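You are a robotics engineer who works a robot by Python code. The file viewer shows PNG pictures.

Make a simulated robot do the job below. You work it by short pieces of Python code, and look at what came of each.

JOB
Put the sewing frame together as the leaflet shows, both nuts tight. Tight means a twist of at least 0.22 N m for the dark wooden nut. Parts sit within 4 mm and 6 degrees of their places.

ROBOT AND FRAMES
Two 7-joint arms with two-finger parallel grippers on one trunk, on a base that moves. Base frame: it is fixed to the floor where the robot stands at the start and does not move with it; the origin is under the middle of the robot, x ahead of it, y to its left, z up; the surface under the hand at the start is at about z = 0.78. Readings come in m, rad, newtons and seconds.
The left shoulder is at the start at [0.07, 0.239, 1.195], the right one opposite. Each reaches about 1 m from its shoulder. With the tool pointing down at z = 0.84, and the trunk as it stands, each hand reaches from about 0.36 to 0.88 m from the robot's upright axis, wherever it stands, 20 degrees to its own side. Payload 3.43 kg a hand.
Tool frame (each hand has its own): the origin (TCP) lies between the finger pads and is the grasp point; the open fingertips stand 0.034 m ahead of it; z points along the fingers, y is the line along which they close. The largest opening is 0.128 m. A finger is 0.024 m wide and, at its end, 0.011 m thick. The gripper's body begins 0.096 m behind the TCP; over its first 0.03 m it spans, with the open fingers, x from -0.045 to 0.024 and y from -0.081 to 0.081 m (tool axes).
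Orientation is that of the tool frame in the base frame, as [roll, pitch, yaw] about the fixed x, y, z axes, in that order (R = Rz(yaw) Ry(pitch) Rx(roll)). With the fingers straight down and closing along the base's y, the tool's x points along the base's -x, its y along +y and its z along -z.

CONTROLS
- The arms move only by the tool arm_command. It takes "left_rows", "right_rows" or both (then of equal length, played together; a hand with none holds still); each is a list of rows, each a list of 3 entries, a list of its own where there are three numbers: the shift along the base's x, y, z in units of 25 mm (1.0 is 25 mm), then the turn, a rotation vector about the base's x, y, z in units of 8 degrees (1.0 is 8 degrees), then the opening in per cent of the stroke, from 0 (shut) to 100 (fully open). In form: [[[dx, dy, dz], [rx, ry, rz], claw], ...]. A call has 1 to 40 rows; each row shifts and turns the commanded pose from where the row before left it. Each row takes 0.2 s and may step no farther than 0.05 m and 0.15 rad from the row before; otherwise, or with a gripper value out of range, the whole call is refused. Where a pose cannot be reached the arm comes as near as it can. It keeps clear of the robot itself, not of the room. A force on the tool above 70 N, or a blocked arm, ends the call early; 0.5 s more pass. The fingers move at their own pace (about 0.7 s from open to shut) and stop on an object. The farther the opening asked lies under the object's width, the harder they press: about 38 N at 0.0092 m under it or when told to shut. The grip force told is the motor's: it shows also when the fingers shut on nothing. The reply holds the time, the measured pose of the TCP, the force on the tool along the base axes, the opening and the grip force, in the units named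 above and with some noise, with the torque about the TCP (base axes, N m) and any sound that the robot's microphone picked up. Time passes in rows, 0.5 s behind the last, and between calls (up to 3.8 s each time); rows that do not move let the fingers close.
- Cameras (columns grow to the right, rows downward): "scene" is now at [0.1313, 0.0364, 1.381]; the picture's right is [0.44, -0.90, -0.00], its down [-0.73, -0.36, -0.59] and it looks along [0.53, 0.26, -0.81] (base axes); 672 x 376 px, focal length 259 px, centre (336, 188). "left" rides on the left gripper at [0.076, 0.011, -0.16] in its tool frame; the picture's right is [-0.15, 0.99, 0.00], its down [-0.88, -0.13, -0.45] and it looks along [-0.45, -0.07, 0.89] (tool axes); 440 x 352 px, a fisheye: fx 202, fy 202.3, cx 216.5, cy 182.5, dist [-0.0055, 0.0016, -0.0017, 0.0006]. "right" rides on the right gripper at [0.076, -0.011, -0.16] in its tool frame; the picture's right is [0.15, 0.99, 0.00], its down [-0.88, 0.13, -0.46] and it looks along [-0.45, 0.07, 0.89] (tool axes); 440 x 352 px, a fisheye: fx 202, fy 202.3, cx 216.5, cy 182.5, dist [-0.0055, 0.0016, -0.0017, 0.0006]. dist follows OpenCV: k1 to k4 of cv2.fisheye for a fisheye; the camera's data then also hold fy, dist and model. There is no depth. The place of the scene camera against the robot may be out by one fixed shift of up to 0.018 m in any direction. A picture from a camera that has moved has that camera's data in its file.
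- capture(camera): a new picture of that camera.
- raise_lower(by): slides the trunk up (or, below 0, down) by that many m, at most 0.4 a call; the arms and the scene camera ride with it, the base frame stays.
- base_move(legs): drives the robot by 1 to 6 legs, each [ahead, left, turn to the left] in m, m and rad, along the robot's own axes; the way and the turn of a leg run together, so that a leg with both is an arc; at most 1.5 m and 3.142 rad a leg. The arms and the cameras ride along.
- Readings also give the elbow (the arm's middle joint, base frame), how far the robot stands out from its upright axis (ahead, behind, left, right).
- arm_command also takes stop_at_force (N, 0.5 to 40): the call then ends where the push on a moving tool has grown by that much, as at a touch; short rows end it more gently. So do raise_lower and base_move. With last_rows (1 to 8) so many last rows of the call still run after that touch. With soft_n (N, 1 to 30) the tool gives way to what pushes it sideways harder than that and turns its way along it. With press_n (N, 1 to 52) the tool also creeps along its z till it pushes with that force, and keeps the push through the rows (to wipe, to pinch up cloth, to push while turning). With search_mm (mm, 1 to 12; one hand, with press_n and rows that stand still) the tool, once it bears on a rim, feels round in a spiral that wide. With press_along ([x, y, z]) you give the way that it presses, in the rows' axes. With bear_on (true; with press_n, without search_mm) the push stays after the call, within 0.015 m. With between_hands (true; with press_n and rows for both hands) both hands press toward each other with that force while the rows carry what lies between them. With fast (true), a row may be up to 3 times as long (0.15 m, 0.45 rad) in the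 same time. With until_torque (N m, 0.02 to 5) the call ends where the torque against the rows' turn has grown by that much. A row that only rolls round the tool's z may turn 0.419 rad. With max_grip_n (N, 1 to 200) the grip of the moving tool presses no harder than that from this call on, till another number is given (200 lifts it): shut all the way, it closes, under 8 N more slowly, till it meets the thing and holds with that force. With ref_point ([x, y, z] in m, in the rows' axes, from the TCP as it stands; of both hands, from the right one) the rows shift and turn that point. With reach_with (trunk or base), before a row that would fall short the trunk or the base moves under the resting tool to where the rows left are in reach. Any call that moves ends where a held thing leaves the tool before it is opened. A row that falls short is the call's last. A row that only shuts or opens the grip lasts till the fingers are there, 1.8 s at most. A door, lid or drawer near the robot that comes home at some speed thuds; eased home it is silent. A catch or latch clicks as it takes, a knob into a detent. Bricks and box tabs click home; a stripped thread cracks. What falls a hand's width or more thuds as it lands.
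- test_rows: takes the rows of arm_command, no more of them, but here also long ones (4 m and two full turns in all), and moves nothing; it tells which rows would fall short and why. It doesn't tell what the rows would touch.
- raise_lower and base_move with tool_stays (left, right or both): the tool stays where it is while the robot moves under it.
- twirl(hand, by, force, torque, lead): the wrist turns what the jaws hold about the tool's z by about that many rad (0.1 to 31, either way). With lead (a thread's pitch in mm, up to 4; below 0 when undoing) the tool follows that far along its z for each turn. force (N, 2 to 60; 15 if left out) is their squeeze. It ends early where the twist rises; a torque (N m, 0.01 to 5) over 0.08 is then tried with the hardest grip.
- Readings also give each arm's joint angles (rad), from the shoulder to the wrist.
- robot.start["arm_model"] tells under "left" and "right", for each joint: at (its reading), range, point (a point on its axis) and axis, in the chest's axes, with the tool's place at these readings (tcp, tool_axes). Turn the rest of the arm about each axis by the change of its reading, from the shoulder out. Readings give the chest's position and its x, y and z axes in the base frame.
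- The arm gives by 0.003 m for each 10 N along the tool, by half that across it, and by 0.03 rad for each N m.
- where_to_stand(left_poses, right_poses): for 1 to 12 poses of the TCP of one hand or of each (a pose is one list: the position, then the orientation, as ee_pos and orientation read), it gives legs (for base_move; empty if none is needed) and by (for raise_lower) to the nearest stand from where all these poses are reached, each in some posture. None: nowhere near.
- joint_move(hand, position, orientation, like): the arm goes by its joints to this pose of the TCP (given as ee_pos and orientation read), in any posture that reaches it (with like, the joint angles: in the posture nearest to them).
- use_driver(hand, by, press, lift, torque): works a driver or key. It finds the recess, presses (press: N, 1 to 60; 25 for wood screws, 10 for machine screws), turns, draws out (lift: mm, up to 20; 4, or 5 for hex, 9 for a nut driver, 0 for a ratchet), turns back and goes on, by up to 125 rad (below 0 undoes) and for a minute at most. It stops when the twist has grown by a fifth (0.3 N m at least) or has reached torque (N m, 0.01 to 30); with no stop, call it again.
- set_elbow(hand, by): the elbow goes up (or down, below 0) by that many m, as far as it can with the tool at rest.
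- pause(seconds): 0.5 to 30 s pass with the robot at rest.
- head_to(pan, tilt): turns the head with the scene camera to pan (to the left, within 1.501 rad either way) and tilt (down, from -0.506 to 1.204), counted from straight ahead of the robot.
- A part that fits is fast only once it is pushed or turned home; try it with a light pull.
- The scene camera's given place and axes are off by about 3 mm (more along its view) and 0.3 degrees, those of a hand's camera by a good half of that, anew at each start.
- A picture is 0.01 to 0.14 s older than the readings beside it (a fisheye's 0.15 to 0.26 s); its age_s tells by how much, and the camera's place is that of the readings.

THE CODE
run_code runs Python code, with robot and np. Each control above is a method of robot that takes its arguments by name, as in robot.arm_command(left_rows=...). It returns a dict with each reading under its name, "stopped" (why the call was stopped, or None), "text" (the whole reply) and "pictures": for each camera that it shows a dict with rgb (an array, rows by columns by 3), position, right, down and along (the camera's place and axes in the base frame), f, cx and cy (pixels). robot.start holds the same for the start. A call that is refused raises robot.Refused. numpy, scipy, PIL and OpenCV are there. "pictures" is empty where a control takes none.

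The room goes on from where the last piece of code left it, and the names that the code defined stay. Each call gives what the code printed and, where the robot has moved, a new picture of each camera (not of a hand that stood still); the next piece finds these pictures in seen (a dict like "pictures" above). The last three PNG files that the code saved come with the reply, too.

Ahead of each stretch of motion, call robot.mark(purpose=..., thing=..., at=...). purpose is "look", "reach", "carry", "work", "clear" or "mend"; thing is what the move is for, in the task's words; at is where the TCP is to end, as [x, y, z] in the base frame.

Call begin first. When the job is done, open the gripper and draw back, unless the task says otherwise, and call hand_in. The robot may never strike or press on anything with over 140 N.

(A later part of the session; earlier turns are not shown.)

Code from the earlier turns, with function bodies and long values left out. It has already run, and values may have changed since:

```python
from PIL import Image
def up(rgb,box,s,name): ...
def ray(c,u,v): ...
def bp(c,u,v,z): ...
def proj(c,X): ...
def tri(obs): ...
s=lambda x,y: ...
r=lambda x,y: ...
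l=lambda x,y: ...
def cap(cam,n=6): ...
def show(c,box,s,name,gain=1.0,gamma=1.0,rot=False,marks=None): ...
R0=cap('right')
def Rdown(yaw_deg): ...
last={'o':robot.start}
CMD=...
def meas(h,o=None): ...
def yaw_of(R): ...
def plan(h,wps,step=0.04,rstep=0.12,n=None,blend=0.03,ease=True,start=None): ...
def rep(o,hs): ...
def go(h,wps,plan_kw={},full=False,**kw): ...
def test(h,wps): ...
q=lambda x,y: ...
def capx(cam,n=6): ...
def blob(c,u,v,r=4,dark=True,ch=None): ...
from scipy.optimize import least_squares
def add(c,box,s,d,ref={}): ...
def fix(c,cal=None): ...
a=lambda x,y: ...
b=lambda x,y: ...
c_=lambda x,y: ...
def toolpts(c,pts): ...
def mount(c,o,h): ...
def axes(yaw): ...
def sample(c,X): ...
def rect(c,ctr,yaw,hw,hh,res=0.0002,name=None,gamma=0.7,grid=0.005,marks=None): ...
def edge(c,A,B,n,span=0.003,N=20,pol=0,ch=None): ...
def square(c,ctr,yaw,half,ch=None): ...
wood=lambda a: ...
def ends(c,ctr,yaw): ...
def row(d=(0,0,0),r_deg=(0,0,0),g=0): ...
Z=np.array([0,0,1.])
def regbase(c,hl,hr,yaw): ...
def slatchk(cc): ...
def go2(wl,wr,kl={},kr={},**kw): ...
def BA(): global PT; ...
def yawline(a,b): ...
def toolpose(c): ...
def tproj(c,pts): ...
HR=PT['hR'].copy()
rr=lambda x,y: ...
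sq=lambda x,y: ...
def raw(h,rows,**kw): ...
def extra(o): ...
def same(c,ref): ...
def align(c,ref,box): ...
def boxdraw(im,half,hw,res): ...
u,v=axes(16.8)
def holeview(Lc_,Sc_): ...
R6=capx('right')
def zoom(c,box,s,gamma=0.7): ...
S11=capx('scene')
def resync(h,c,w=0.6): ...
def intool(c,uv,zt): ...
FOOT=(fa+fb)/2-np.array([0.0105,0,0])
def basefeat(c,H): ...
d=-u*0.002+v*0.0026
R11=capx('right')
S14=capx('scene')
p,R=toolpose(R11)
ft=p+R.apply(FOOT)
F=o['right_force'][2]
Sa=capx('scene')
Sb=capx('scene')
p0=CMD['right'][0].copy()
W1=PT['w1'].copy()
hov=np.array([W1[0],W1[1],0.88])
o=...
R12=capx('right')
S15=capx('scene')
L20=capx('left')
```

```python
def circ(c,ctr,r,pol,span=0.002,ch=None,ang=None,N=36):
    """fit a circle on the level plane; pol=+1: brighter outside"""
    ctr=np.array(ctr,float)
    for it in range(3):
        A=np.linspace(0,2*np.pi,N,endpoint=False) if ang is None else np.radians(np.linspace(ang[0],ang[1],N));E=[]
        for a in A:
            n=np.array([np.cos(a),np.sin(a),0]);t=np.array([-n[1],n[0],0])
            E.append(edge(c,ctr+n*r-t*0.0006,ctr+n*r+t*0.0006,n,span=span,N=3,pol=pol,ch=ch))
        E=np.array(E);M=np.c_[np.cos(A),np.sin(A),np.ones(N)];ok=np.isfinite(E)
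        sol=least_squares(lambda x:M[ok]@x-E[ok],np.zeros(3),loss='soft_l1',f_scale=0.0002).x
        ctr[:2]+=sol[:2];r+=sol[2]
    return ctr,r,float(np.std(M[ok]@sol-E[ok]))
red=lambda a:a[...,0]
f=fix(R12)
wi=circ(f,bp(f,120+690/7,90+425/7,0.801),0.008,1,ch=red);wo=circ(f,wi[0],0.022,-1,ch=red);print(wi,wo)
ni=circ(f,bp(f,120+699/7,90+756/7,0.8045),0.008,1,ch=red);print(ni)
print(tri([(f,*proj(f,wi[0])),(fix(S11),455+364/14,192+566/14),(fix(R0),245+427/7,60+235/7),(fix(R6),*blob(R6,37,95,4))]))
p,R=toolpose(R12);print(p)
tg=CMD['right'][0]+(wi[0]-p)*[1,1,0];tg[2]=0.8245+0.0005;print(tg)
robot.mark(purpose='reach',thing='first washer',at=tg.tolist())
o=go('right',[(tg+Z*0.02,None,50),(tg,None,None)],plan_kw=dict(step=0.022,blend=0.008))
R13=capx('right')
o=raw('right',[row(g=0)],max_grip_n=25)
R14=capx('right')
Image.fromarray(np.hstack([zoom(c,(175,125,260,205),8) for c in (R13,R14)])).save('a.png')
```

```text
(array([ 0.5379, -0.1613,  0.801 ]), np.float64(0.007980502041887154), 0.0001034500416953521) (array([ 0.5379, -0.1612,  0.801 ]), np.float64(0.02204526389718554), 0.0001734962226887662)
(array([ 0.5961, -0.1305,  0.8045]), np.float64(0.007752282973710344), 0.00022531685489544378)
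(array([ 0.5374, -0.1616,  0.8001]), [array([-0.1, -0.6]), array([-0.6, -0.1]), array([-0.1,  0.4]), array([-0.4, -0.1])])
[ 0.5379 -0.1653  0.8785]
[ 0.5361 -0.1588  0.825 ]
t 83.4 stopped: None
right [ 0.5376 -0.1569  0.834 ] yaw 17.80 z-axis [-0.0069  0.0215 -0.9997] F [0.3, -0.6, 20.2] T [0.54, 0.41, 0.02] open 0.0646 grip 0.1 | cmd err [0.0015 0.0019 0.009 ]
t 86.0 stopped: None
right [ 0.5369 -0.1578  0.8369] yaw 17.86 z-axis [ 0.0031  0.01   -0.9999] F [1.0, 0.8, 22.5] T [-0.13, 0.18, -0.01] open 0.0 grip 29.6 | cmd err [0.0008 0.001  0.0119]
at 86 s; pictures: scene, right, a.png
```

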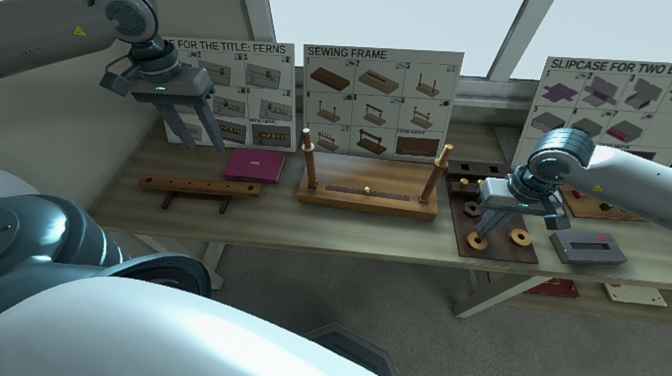

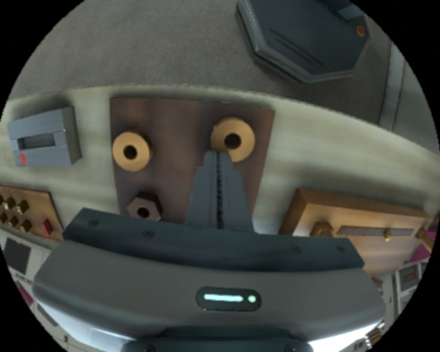

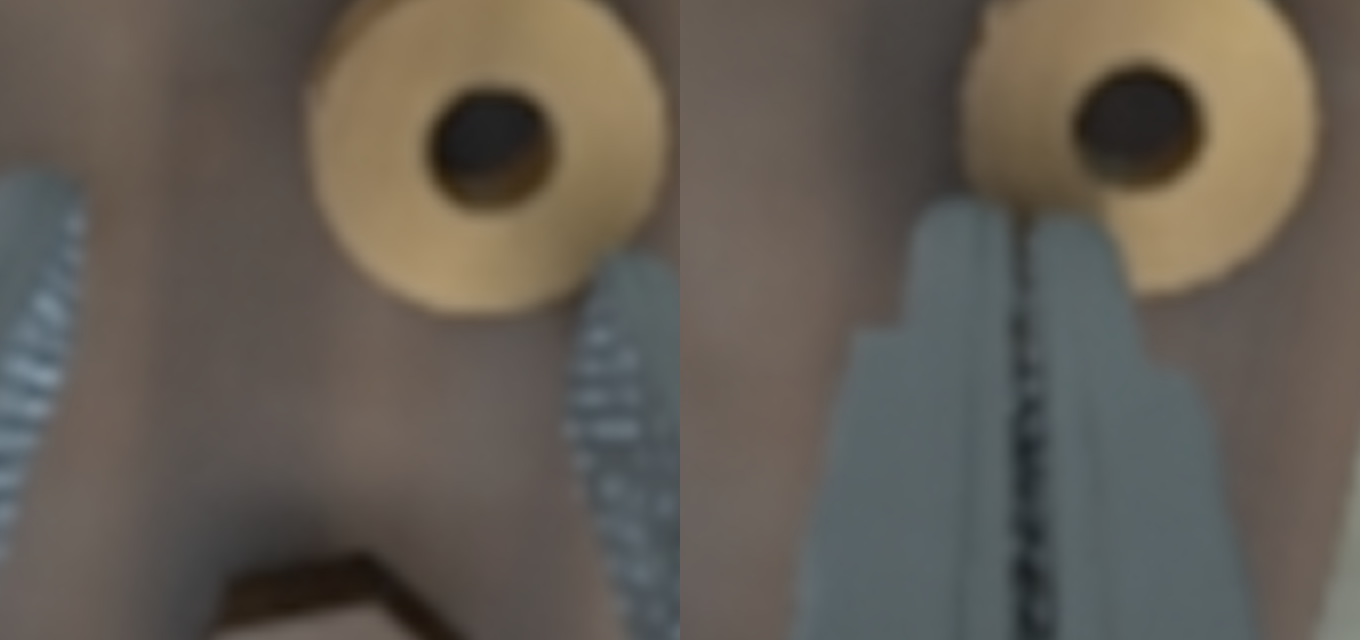

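```python
print(last['o']['text'])
f=fix(R13)
mk=list(proj(f,[wi[0],PT['w2'],PT['n1'],PT['n2'],PT['tFL'],PT['tFR'],PT['FR']]))
show(R13,(80,70,340,250),5,'a.png',gamma=0.8,marks=mk)
S16=capx('scene');show(S16,(440,130,600,275),8,'b.png',gamma=0.8,marks=list(proj(fix(S16),[wi[0]])))
show(S15,(440,130,600,275),8,'c.png',gamma=0.8,marks=list(proj(fix(S15),[wi[0]])))
print(plan('right',[(tg+Z*0.02,None,50),(tg,None,None)],step=0.022,blend=0.008,start=[hov,Rdown(18),55])[0])
```

```text
time_s: 86.0
left_ee_pos: [0.3685, 0.4775, 0.9964]
left_orientation: [-3.14, -0.003, -2.786]
left_force: [0.6, -0.7, -0.6]
left_mean force: [-0.07, -0.02, 0.08]
left_torque: [0.0, -0.01, 0.02]
left_opening: 0.0575
left_grasp_force: 0.0
left_joint angles: [1.41, 1.599, -1.285, 2.3, -1.482, 1.662, -2.08]
left_elbow: [0.0901, 0.6659, 1.2022]
right_ee_pos: [0.5369, -0.1578, 0.8369]
right_orientation: [3.133, 0.006, -2.83]
right_force: [1.0, 0.8, 22.5]
right_mean force: [-1.84, 5.05, 20.95]
right_torque: [-0.13, 0.18, -0.01]
right_opening: 0.0
right_grasp_force: 29.6
right_joint angles: [1.314, 0.663, -1.573, 1.96, -1.82, 1.489, -2.149]
right_elbow: [0.4183, -0.4752, 1.1022]
right joints allow a turn about the tool's z of: [5.236, -0.873]
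trunk travel left (down, up): [-0.675, 0.265]
robot x, y, heading: [-0.0004, 0.001, 0.001]
stands out: [0.584, 0.299, 0.744, 0.543]
chest position: [0.0007, 0.0019, 1.1944]
chest axes: [[1.0, -0.0003, -0.0012], [0.0003, 1.0, -0.0016], [0.0012, 0.0016, 1.0]]
head pan, tilt: [0.459, 0.937]
[[[0.0003457921791127916, 0.02712253369983819, -0.240071786271967], [0.0, 0.0, 0.0], 54.14260076331441], [[0.0007409832409654982, 0.058119715071082156, -0.5144395420113579], [0.0, 0.0, 0.0], 52.30531668470242], [[0.0008313027575201914, 0.0652040110138774, -0.6866114828794734], [0.0, 0.0, 0.0], 50.244083398356864], [[9.843970765643917e-05, 0.00772121074319676, -0.5172779049592524], [0.0, 0.0, 0.0], 50.0], [[0.0, -1.1102230246251565e-15, -0.24159928387795127], [0.0, 0.0, 0.0], 50.0]]
at 86 s; pictures: a.png, b.png, c.png
```

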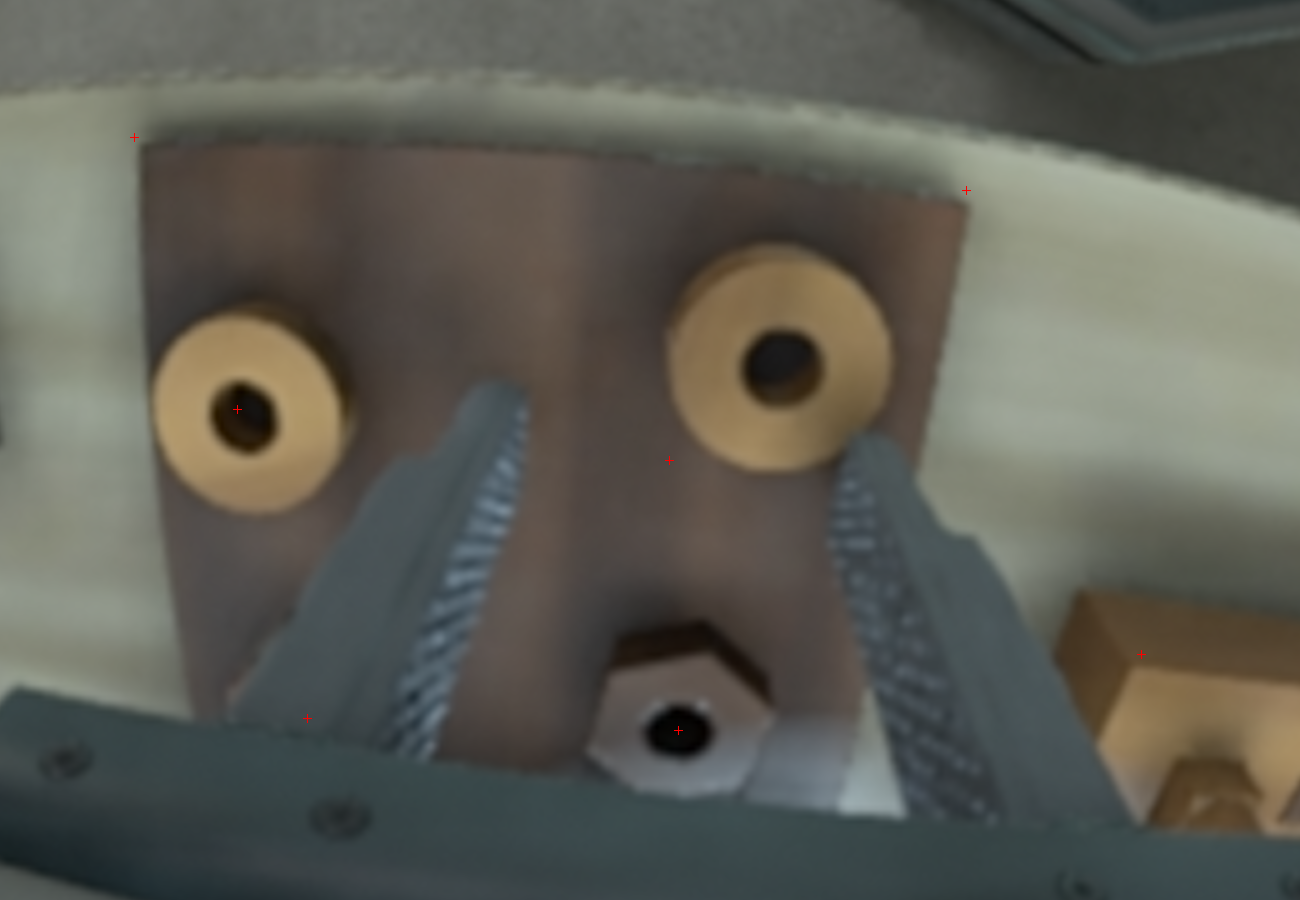

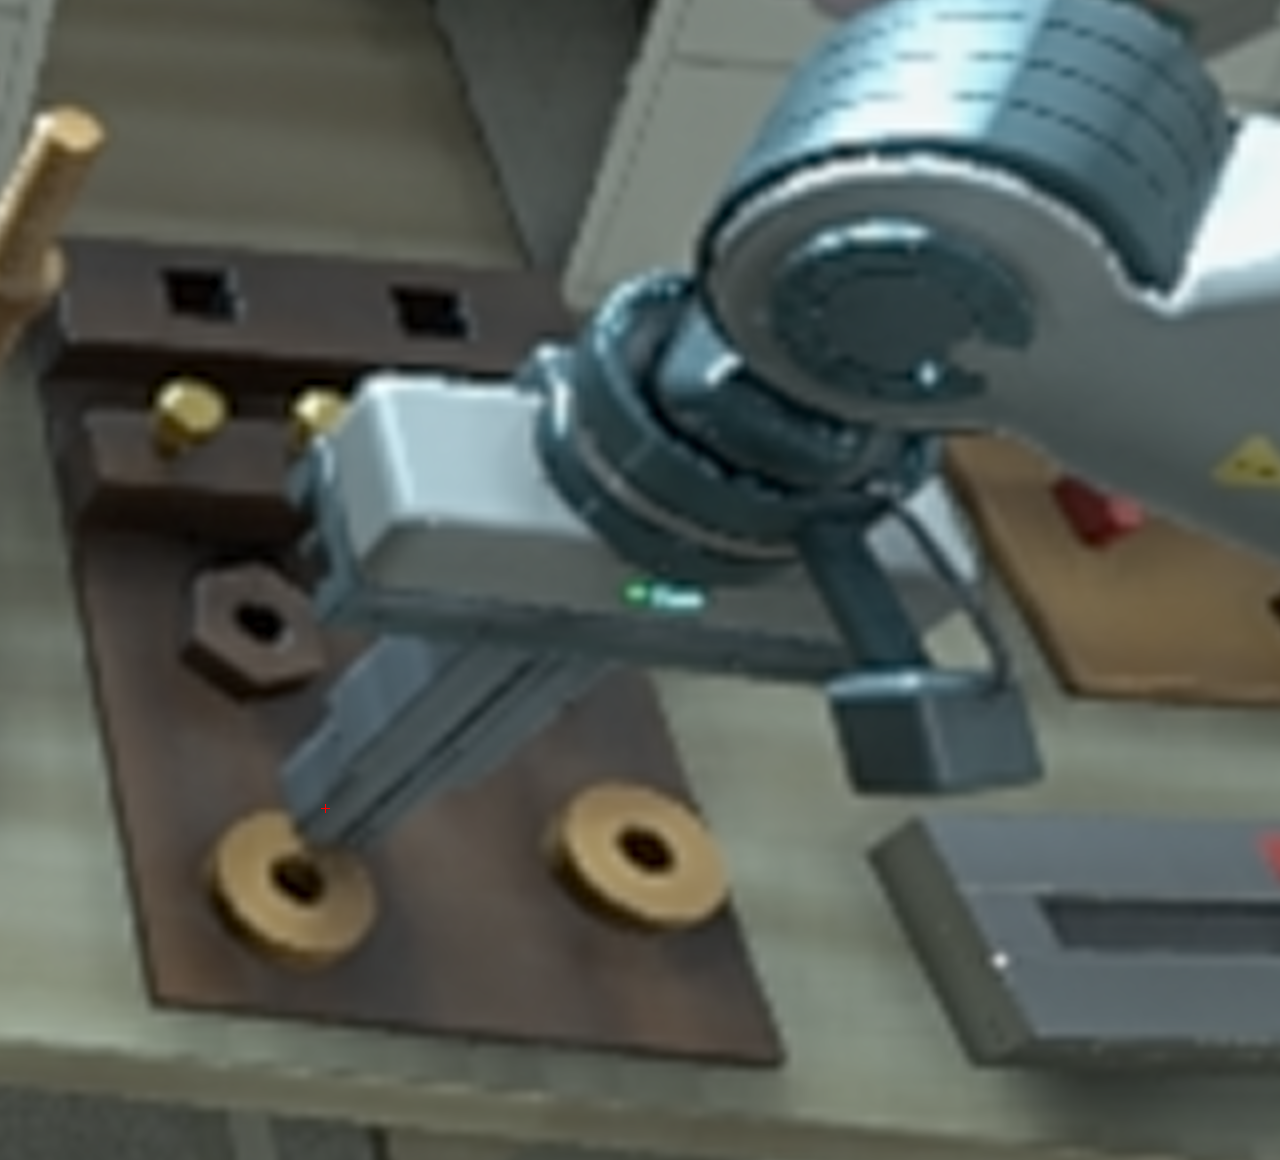

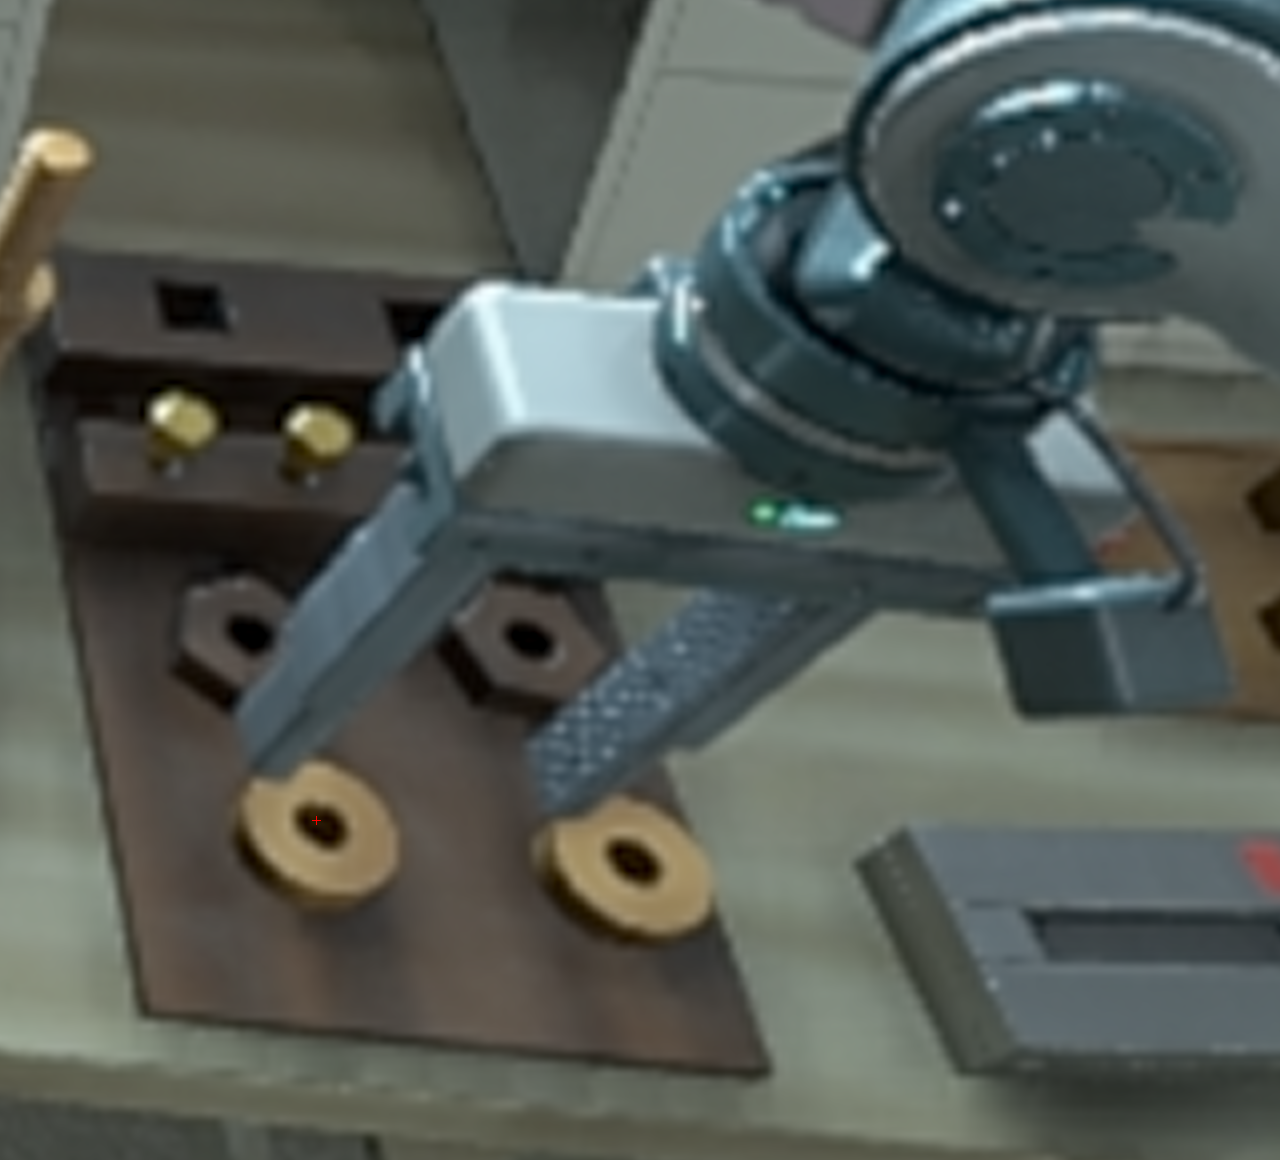

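```python
f=fix(R14)
wi=circ(f,bp(f,175+(1138-680)/8,125+127/8,0.8005),0.008,1,ch=red);print(wi)
p,R=toolpose(R14);print(p,CMD['right'][0])
CMD['right'][0]=np.array([0.5365,-0.1605,0.8245])
hov=np.array([wi[0][0],wi[0][1],0.858])
robot.mark(purpose='mend',thing='first washer, which has shifted on the tray',at=hov.tolist())
p0=CMD['right'][0].copy()
o=go('right',[(p0+Z*0.02,None,0),(p0+Z*0.033,None,25),(hov,None,54)],plan_kw=dict(step=0.016,blend=0.006))
R15=capx('right');f=fix(R15);wi=circ(f,wi[0],0.008,1,ch=red);p,R=toolpose(R15);print(wi,p,wi[0]-p)
show(R15,(140,100,300,220),7,'a.png',gamma=0.8,marks=[proj(f,wi[0]),proj(f,[p[0],p[1],0.8005])])
```

```text
(array([ 0.51  , -0.1543,  0.8005]), np.float64(0.008341189261241333), 7.884298281864868e-05)
[ 0.5381 -0.1588  0.8342] [ 0.5361 -0.1588  0.825 ]
t 87.7 stopped: None
right [ 0.5087 -0.1519  0.8593] yaw 17.97 z-axis [ 0.0027  0.0047 -1.    ] F [-0.3, -0.7, 0.4] T [0.02, -0.03, -0.02] open 0.0697 grip 0.1 | cmd err [-0.0013  0.0024  0.0013]
(array([ 0.5082, -0.1543,  0.8005]), np.float64(0.008264230039106589), 8.423819856111794e-05) [ 0.5102 -0.1535  0.8588] [-0.002  -0.0007 -0.0583]
at 88 s; pictures: scene, right, a.png
```

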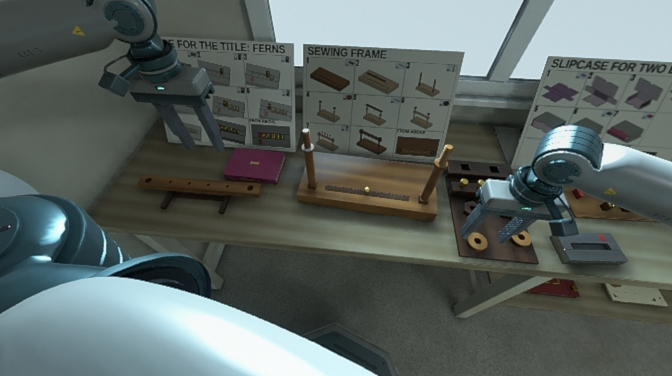

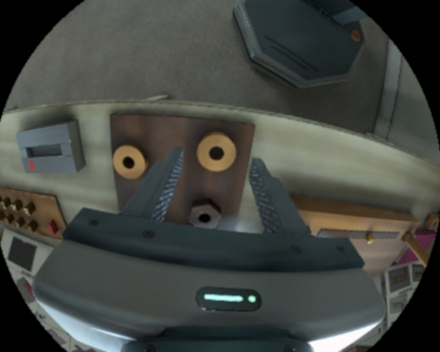

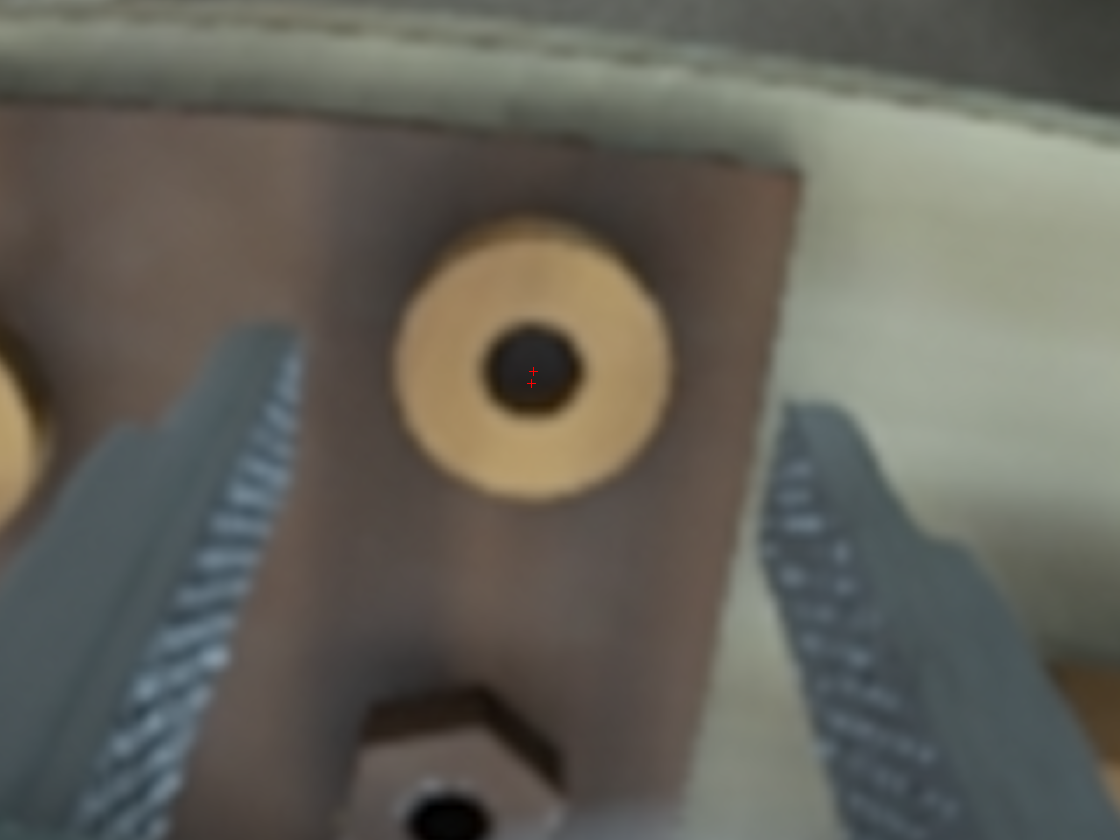

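```python
resync('right',R15)
tg=CMD['right'][0]+(wi[0]-p)*[1,1,0]+u*0.0003;tg[2]=0.8245
robot.mark(purpose='reach',thing='first washer',at=tg.tolist())
o=go('right',[(tg+Z*0.015,None,None),(tg,None,None)],plan_kw=dict(step=0.012,blend=0.006),stop_at_force=6)
R16=capx('right');f=fix(R16);w2_=circ(f,wi[0],0.008,1,ch=red);p,R=toolpose(R16);print(w2_,p,w2_[0]-p)
if not o['stopped'] and np.linalg.norm((w2_[0]-p)[:2])<0.004 and w2_[2]<0.0004:
    o=raw('right',[row(g=0)],max_grip_n=25)
R17=capx('right')
Image.fromarray(np.hstack([zoom(c,(175,125,260,205),8) for c in (R16,R17)])).save('a.png')
```

```text
t 89.6 stopped: None
right [ 0.5072 -0.1536  0.8238] yaw 17.97 z-axis [ 0.0014  0.0053 -1.    ] F [-0.1, -0.5, 0.3] T [-0.03, -0.01, 0.01] open 0.0697 grip 0.1 | cmd err [-0.0007  0.0004 -0.0007]
(array([ 0.5091, -0.1547,  0.8005]), np.float64(0.008241955687964512), 0.00010857687864731156) [ 0.5084 -0.1531  0.8236] [ 0.0007 -0.0016 -0.0231]
t 91.1 stopped: None
right [ 0.507  -0.1521  0.8253] yaw 17.97 z-axis [ 0.0002  0.0028 -1.    ] F [-0.4, -1.3, 0.9] T [-0.01, -0.03, 0.0] open 0.0428 grip 22.8 | cmd err [-0.0009  0.0019  0.0008]
at 91 s; pictures: scene, right, a.png
```

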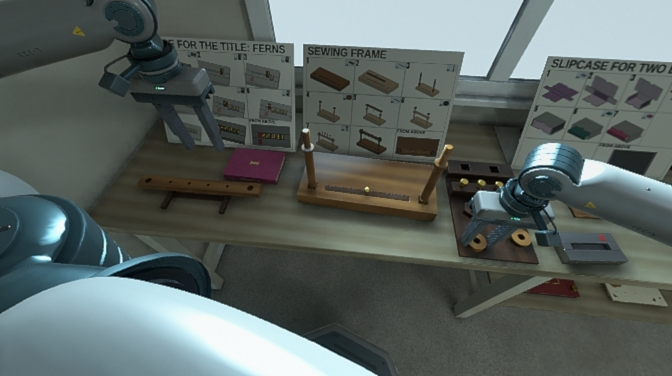

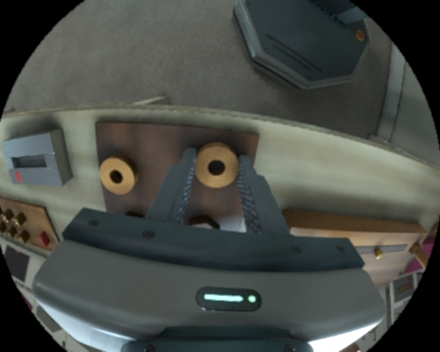

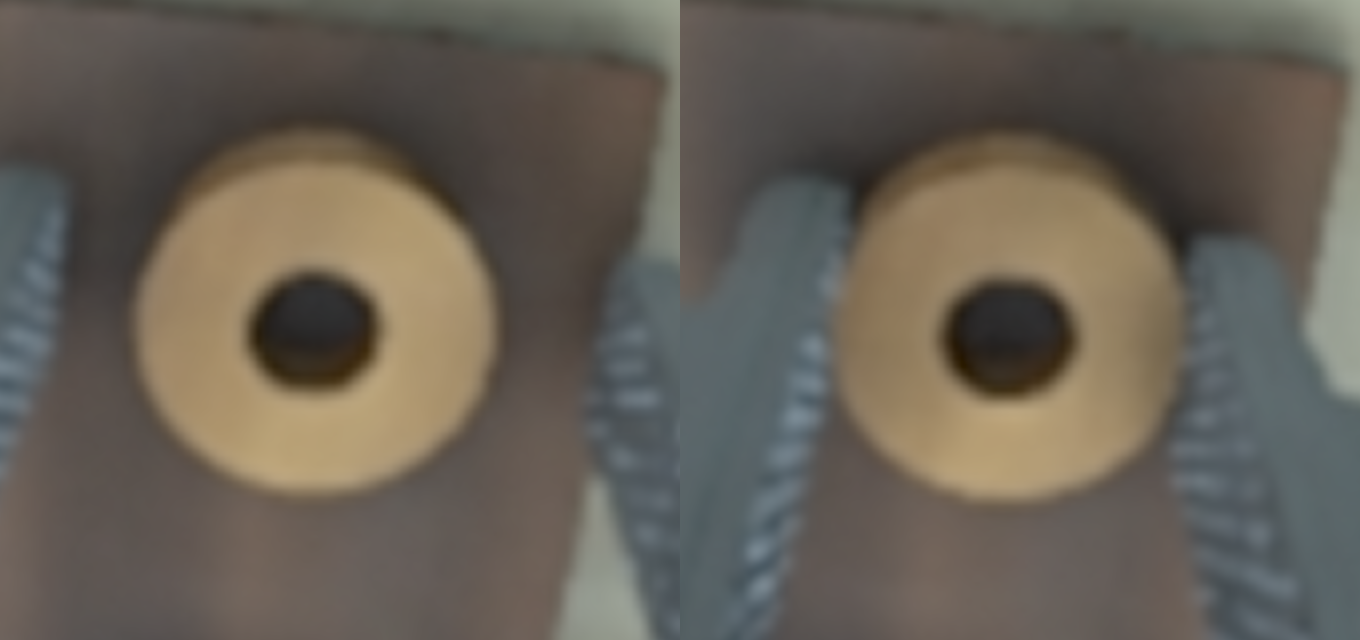

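```python
f=fix(R17);p,R=toolpose(R17);wc=circ(f,p+R.apply([0,0,0.024]),0.008,1,ch=red);WT=R.inv().apply(wc[0]-p);print(wc,'washer in tool',WT)
PL=np.array([0.4675,0.2720,1.0115])
Rh=Rdown(17.5);hov=PL+Z*(0.014+0.009)-Rh.apply(WT);print(hov)
p0=CMD['right'][0].copy()
robot.mark(purpose='carry',thing='first washer to the left post',at=hov.tolist())
o=go('right',[(p0+Z*0.17,None,None),([0.512,-0.115,1.085],None,None),([hov[0],hov[1]-0.02,1.085],Rh,None),(hov,None,None)],plan_kw=dict(step=0.04,blend=0.025))
R18=capx('right');S17=capx('scene');L21=capx('left')
f=fix(R18);p,R=toolpose(R18);ctr=p+R.apply(WT)
rect(f,[ctr[0],ctr[1],1.0115],16.8,0.04,0.04,0.0001,'a.png',grid=0.004,gamma=0.7)
show(S17,(285,110,330,165),16,'b.png',gamma=0.7);show(L21,(10,190,80,260),13,'c.png',gamma=0.7)
```

```text
(array([ 0.5099, -0.1522,  0.7998]), np.float64(0.008371302448822207), 0.0001017155746841471) washer in tool [-0.0011  0.0002  0.024 ]
[0.4665 0.2715 1.0585]
t 95.5 stopped: None
right [0.4662 0.2722 1.0587] yaw 17.45 z-axis [ 0.0052  0.0033 -1.    ] F [0.1, -1.0, -0.4] T [-0.02, 0.01, 0.01] open 0.0428 grip 22.7 | cmd err [-0.0003  0.0007  0.0002]
at 96 s; pictures: scene, right, a.png, b.png, c.png
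```

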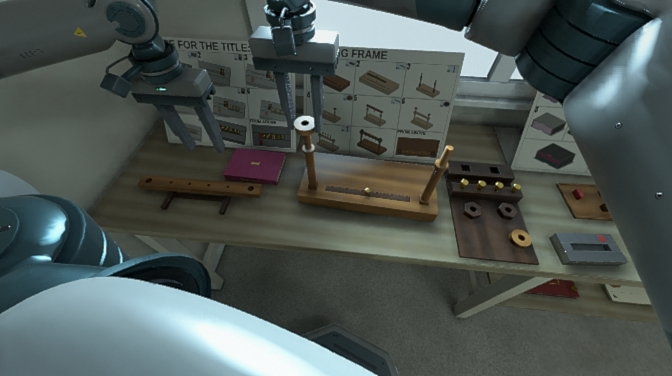

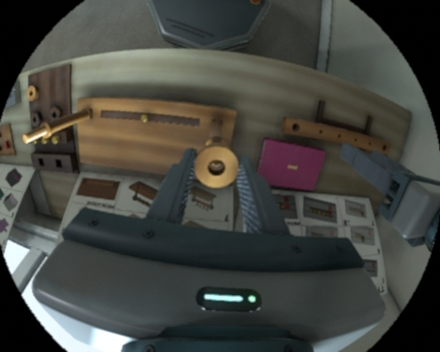

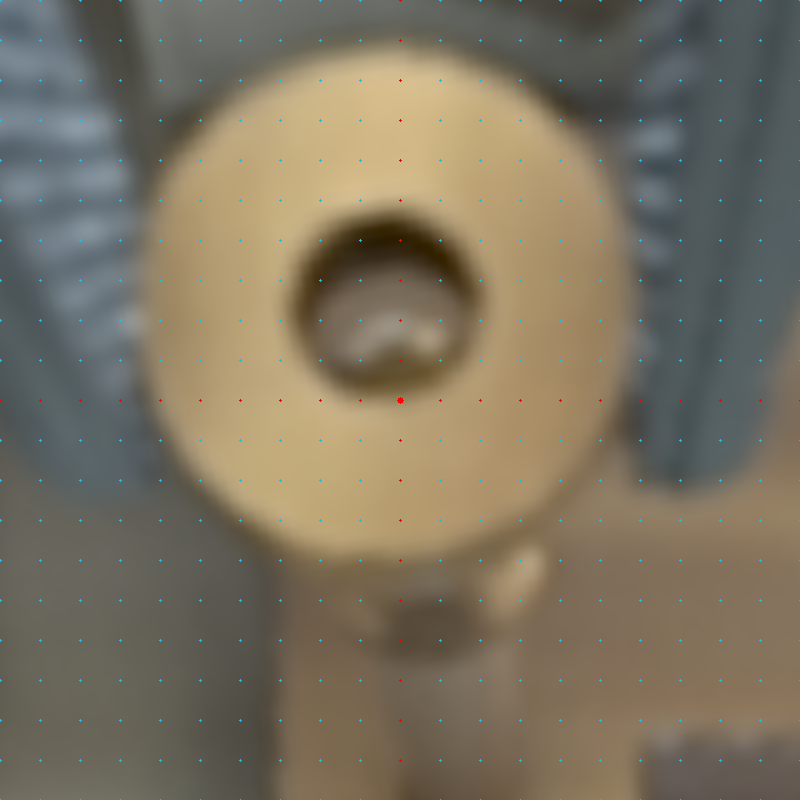

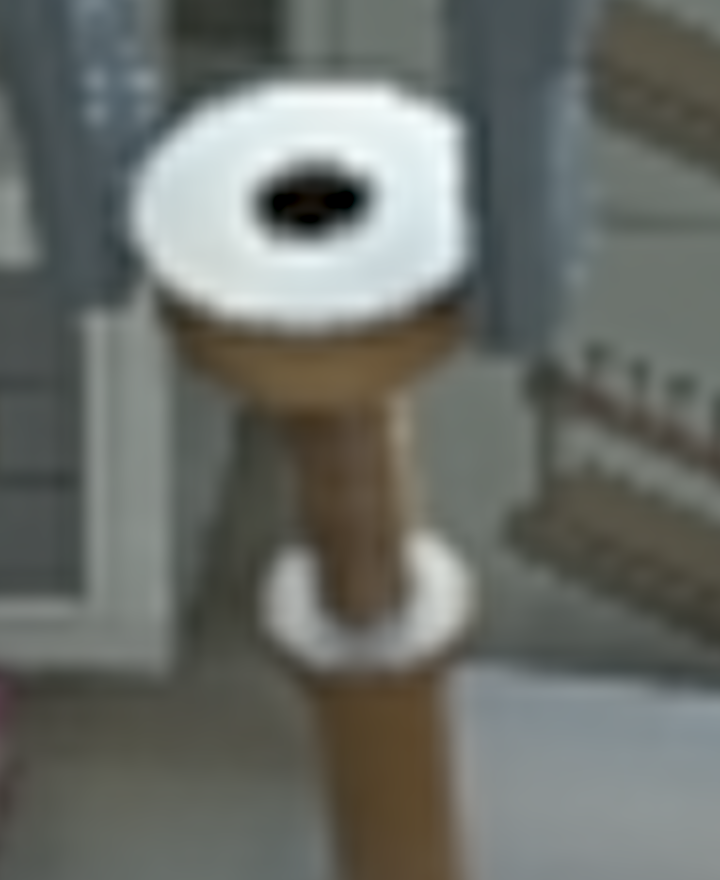

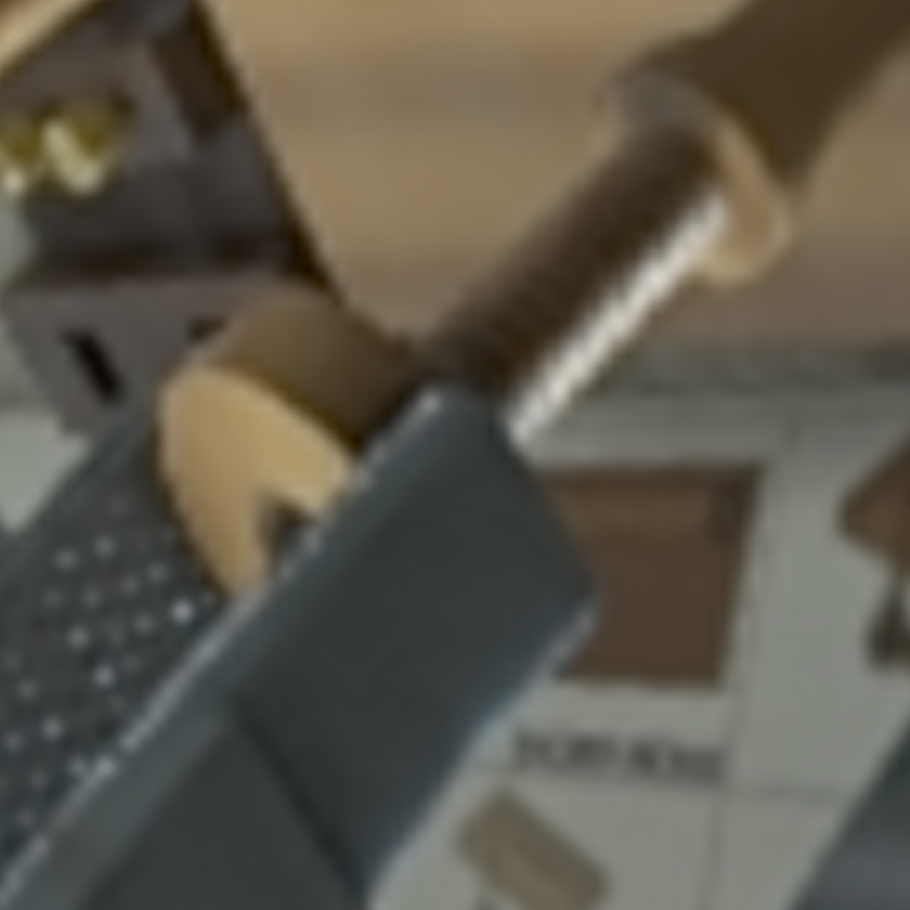

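```python
robot.mark(purpose='carry',thing='first washer down onto the collar',at=[hov[0],hov[1],1.0])
o=raw('right',[row(-Z*0.003)]*5+[row(-Z*0.005)]*10,stop_at_force=4)
R19=capx('right');S18=capx('scene');L22=capx('left')
f=fix(R19);p,R=toolpose(R19);ctr=p+R.apply(WT)
rect(f,[ctr[0],ctr[1],1.0115],16.8,0.04,0.04,0.00012,'a.png',grid=0.004,gamma=0.7)
show(S18,(285,110,330,165),12,'b.png',gamma=0.7);show(L22,(10,190,80,260),10,'c.png',gamma=0.7)
```

```text
t 99.1 stopped: stopped in row 15 (right hand): the force on the tool changed by as much as was asked; the commanded pose now lies on the row's line, as far along as the tool got
right [0.4663 0.2738 1.0031] yaw 17.39 z-axis [ 0.0024  0.0024 -1.    ] F [0.5, 0.3, 0.3] T [-0.02, 0.01, -0.01] open 0.0428 grip 23.1 | cmd err [0. 0. 0.]
at 99 s; pictures: scene, right, a.png, b.png, c.png
```

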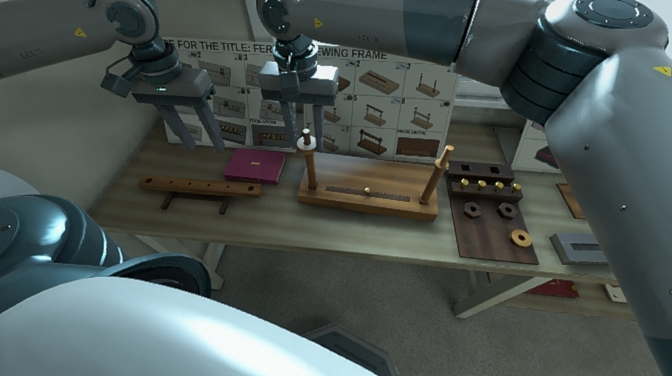

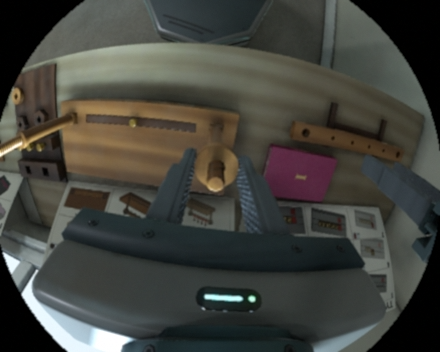

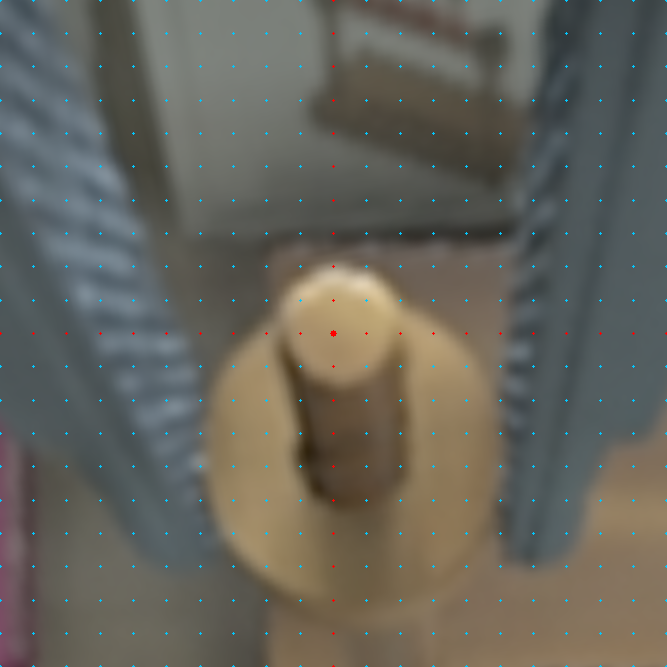

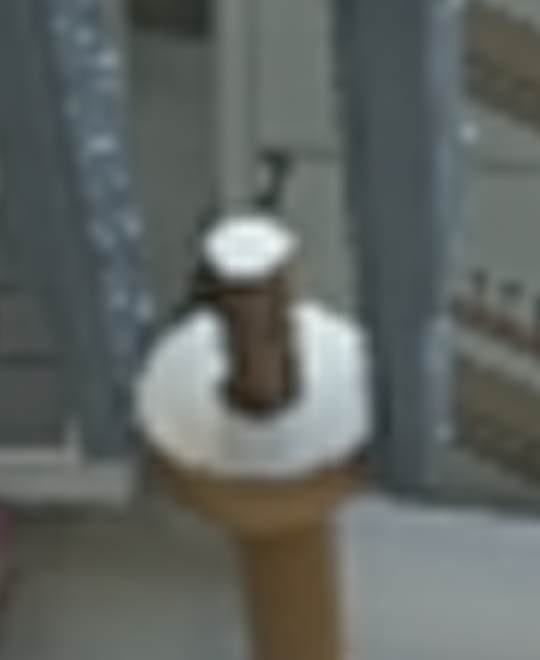

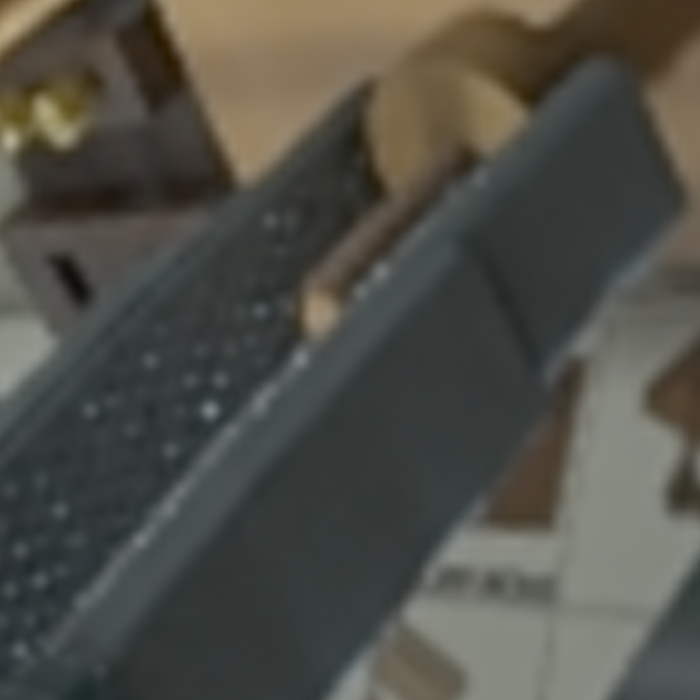

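```python
robot.mark(purpose='clear',thing='first washer',at=[0.466,0.272,1.08])
o=raw('right',[row(g=52)])
CMD['right'][0]=np.array([0.4664,0.2725,1.002])
p0=CMD['right'][0].copy();W2=PT['w2']+[0.001,0.0005,0]
hov=np.array([W2[0],W2[1],0.86])
robot.mark(purpose='reach',thing='second washer',at=hov.tolist())
o=go('right',[(p0+Z*0.085,None,None),([0.548,-0.10,1.085],None,55),([W2[0],W2[1]+0.01,0.99],Rdown(18),55),(hov,None,None)],plan_kw=dict(step=0.04,blend=0.03))
R20=capx('right');f=fix(R20);wi=circ(f,[W2[0],W2[1],0.8005],0.008,1,ch=red);p,R=toolpose(R20);print(wi,p,wi[0]-p)
show(R20,(140,100,300,220),7,'a.png',gamma=0.8,marks=[proj(f,wi[0]),proj(f,[p[0],p[1],0.8005])])
S19=capx('scene');L23=capx('left');show(S19,(285,110,330,165),12,'b.png',gamma=0.7);show(L23,(10,190,80,260),10,'c.png',gamma=0.7)
```

```text
t 99.7 stopped: None
right [0.4666 0.273  1.0023] yaw 17.39 z-axis [ 0.003   0.0003 -1.    ] F [0.0, 0.4, 0.2] T [0.03, -0.02, 0.0] open 0.0667 grip 0.0 | cmd err [ 0.0003 -0.0008 -0.0008]
t 104.6 stopped: None
right [ 0.5642 -0.2498  0.8598] yaw 18.02 z-axis [-0.0011  0.0003 -1.    ] F [-0.3, -0.4, -1.0] T [0.03, -0.04, -0.05] open 0.07 grip 0.0 | cmd err [-0.0018 -0.0009 -0.0002]
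(array([ 0.5661, -0.2473,  0.8005]), np.float64(0.008138107878862884), 8.507262548304492e-05) [ 0.5662 -0.2501  0.8592] [-0.0002  0.0028 -0.0587]
at 105 s; pictures: scene, right, a.png, b.png, c.png
```

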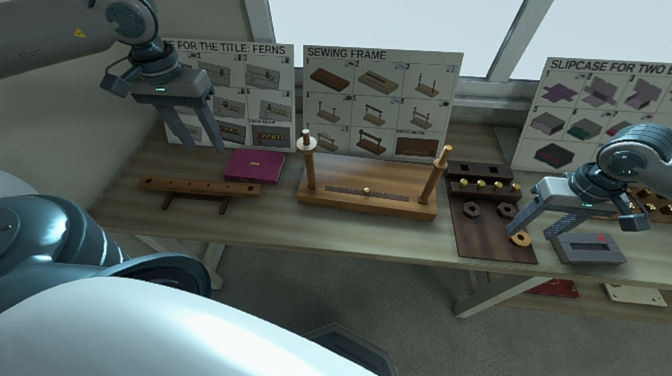

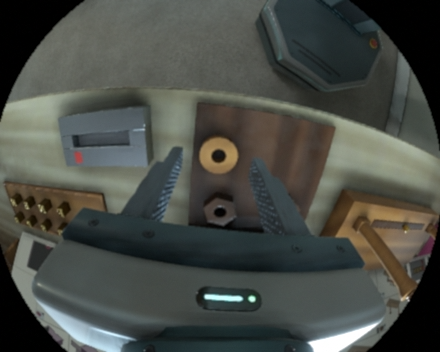

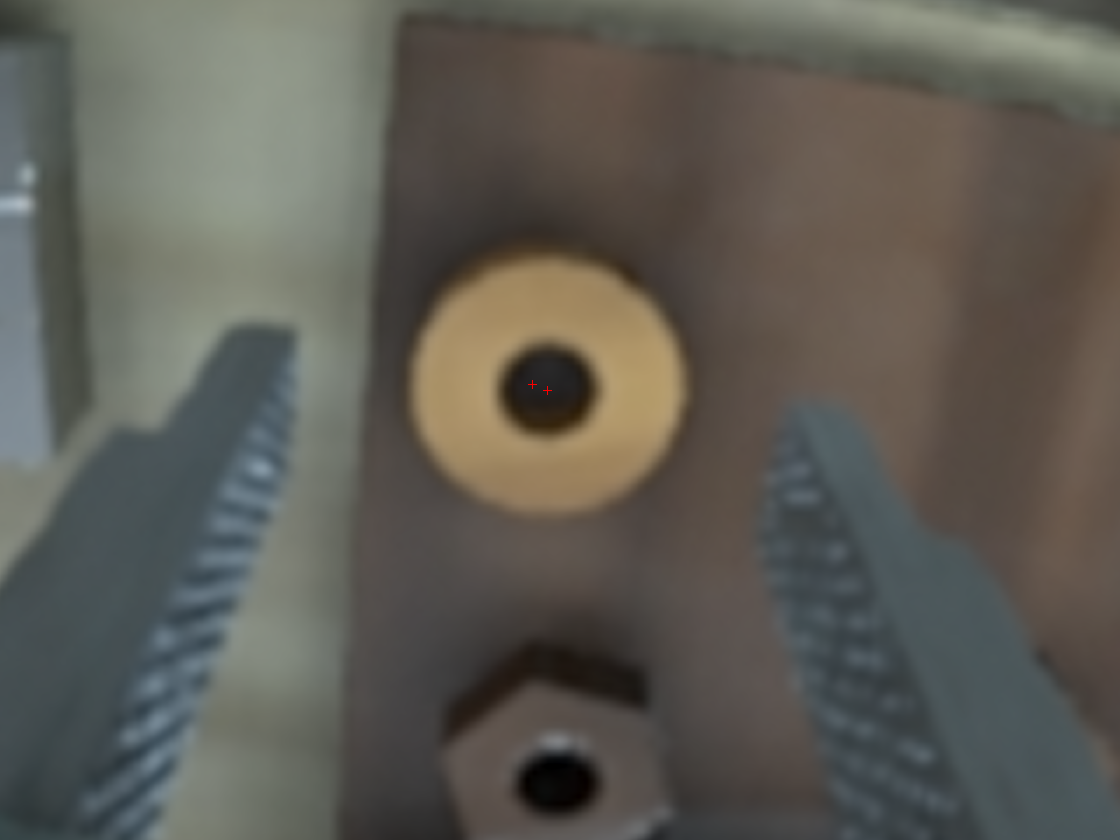

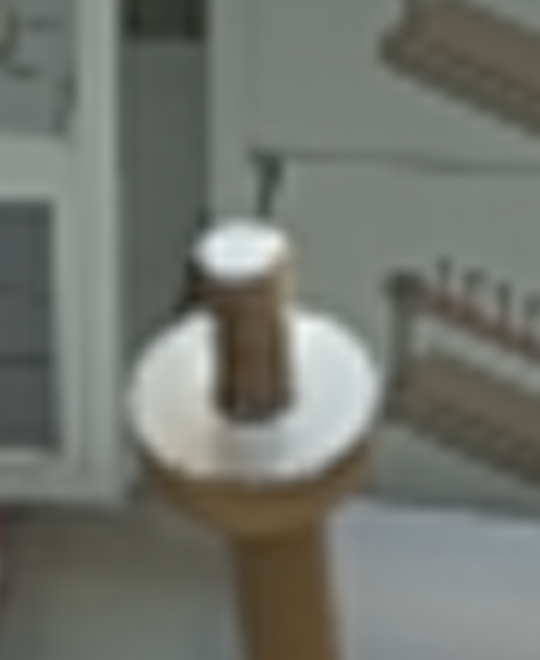

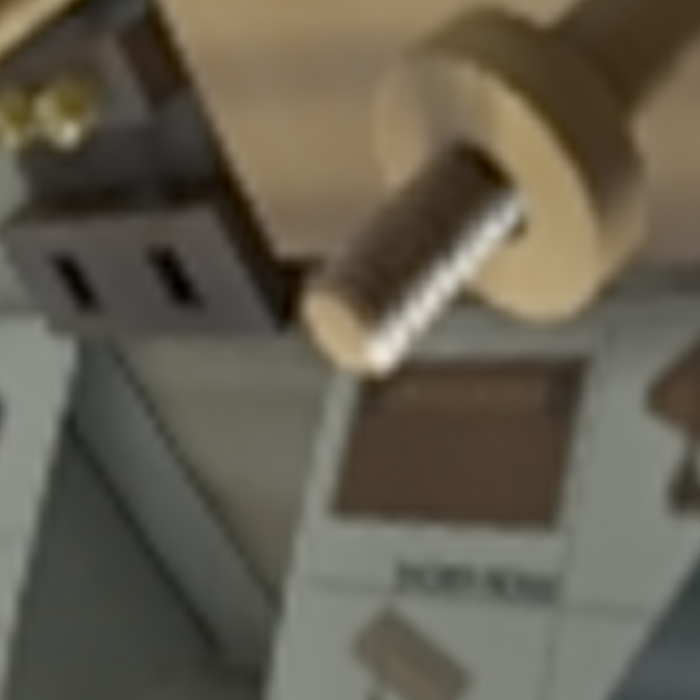

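```python
resync('right',R20)
tg=CMD['right'][0]+(wi[0]-p)*[1,1,0]+u*0.0003;tg[2]=0.8245
robot.mark(purpose='reach',thing='second washer',at=tg.tolist())
o=go('right',[(tg+Z*0.015,None,None),(tg,None,None)],plan_kw=dict(step=0.012,blend=0.006),stop_at_force=6)
R21=capx('right');f=fix(R21);w2_=circ(f,wi[0],0.008,1,ch=red);p,R=toolpose(R21);print(w2_,p,w2_[0]-p)
assert not o['stopped'] and np.linalg.norm((w2_[0]-p)[:2])<0.004 and w2_[2]<0.0004
o=raw('right',[row(g=0)],max_grip_n=25)
assert abs(o['right_opening']-0.043)<0.002
R22=capx('right');f=fix(R22);p,R=toolpose(R22);wc=circ(f,p+R.apply([0,0,0.024]),0.008,1,ch=red);WT=R.inv().apply(wc[0]-p);print(wc,'washer in tool',WT)
PR=np.array([0.5505,-0.0050,1.0115])
Rh=Rdown(17.5);hov=PR+Z*(0.014+0.007)-Rh.apply(WT);print(hov)
p0=CMD['right'][0].copy()
robot.mark(purpose='carry',thing='second washer to the right post',at=hov.tolist())
o=go('right',[(p0+Z*0.10,None,None),([0.56,-0.16,1.075],None,None),([hov[0],hov[1]-0.01,1.078],Rh,None),(hov,None,None)],plan_kw=dict(step=0.04,blend=0.02))
R23=capx('right');S20=capx('scene')
f=fix(R23);p,R=toolpose(R23);ctr=p+R.apply(WT)
rect(f,[ctr[0],ctr[1],1.0115],16.8,0.04,0.04,0.0001,'a.png',grid=0.004,gamma=0.7)
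show(S20,(420,120,480,190),12,'b.png',gamma=0.7)
```

```text
t 106.7 stopped: None
right [ 0.5647 -0.2462  0.8257] yaw 18.02 z-axis [ 0.0008  0.0009 -1.    ] F [0.6, 1.2, -0.6] T [0.04, -0.02, 0.02] open 0.07 grip 0.0 | cmd err [-0.0009  0.0005  0.0012]
(array([ 0.5673, -0.2472,  0.8005]), np.float64(0.008368810959931375), 7.278171604991938e-05) [ 0.5673 -0.2466  0.8249] [ 0.     -0.0006 -0.0244]
t 108.8 stopped: None
right [ 0.5645 -0.2458  0.826 ] yaw 18.08 z-axis [ 0.0027  0.0015 -1.    ] F [0.3, -0.7, 0.5] T [0.0, 0.0, -0.04] open 0.0414 grip 22.9 | cmd err [-0.0011  0.0009  0.0015]
(array([ 0.5646, -0.2457,  0.7999]), np.float64(0.008330441555090466), 8.981826516056373e-05) washer in tool [0.0004 0.0001 0.024 ]
[ 0.5509 -0.005   1.0565]
t 112.1 stopped: None
right [ 0.5508 -0.0037  1.0577] yaw 17.39 z-axis [-0.003   0.0028 -1.    ] F [0.8, -0.2, -0.8] T [0.02, -0.01, 0.0] open 0.0414 grip 22.9 | cmd err [-0.0001  0.0013  0.0012]
at 112 s; pictures: scene, right, a.png, b.png
```

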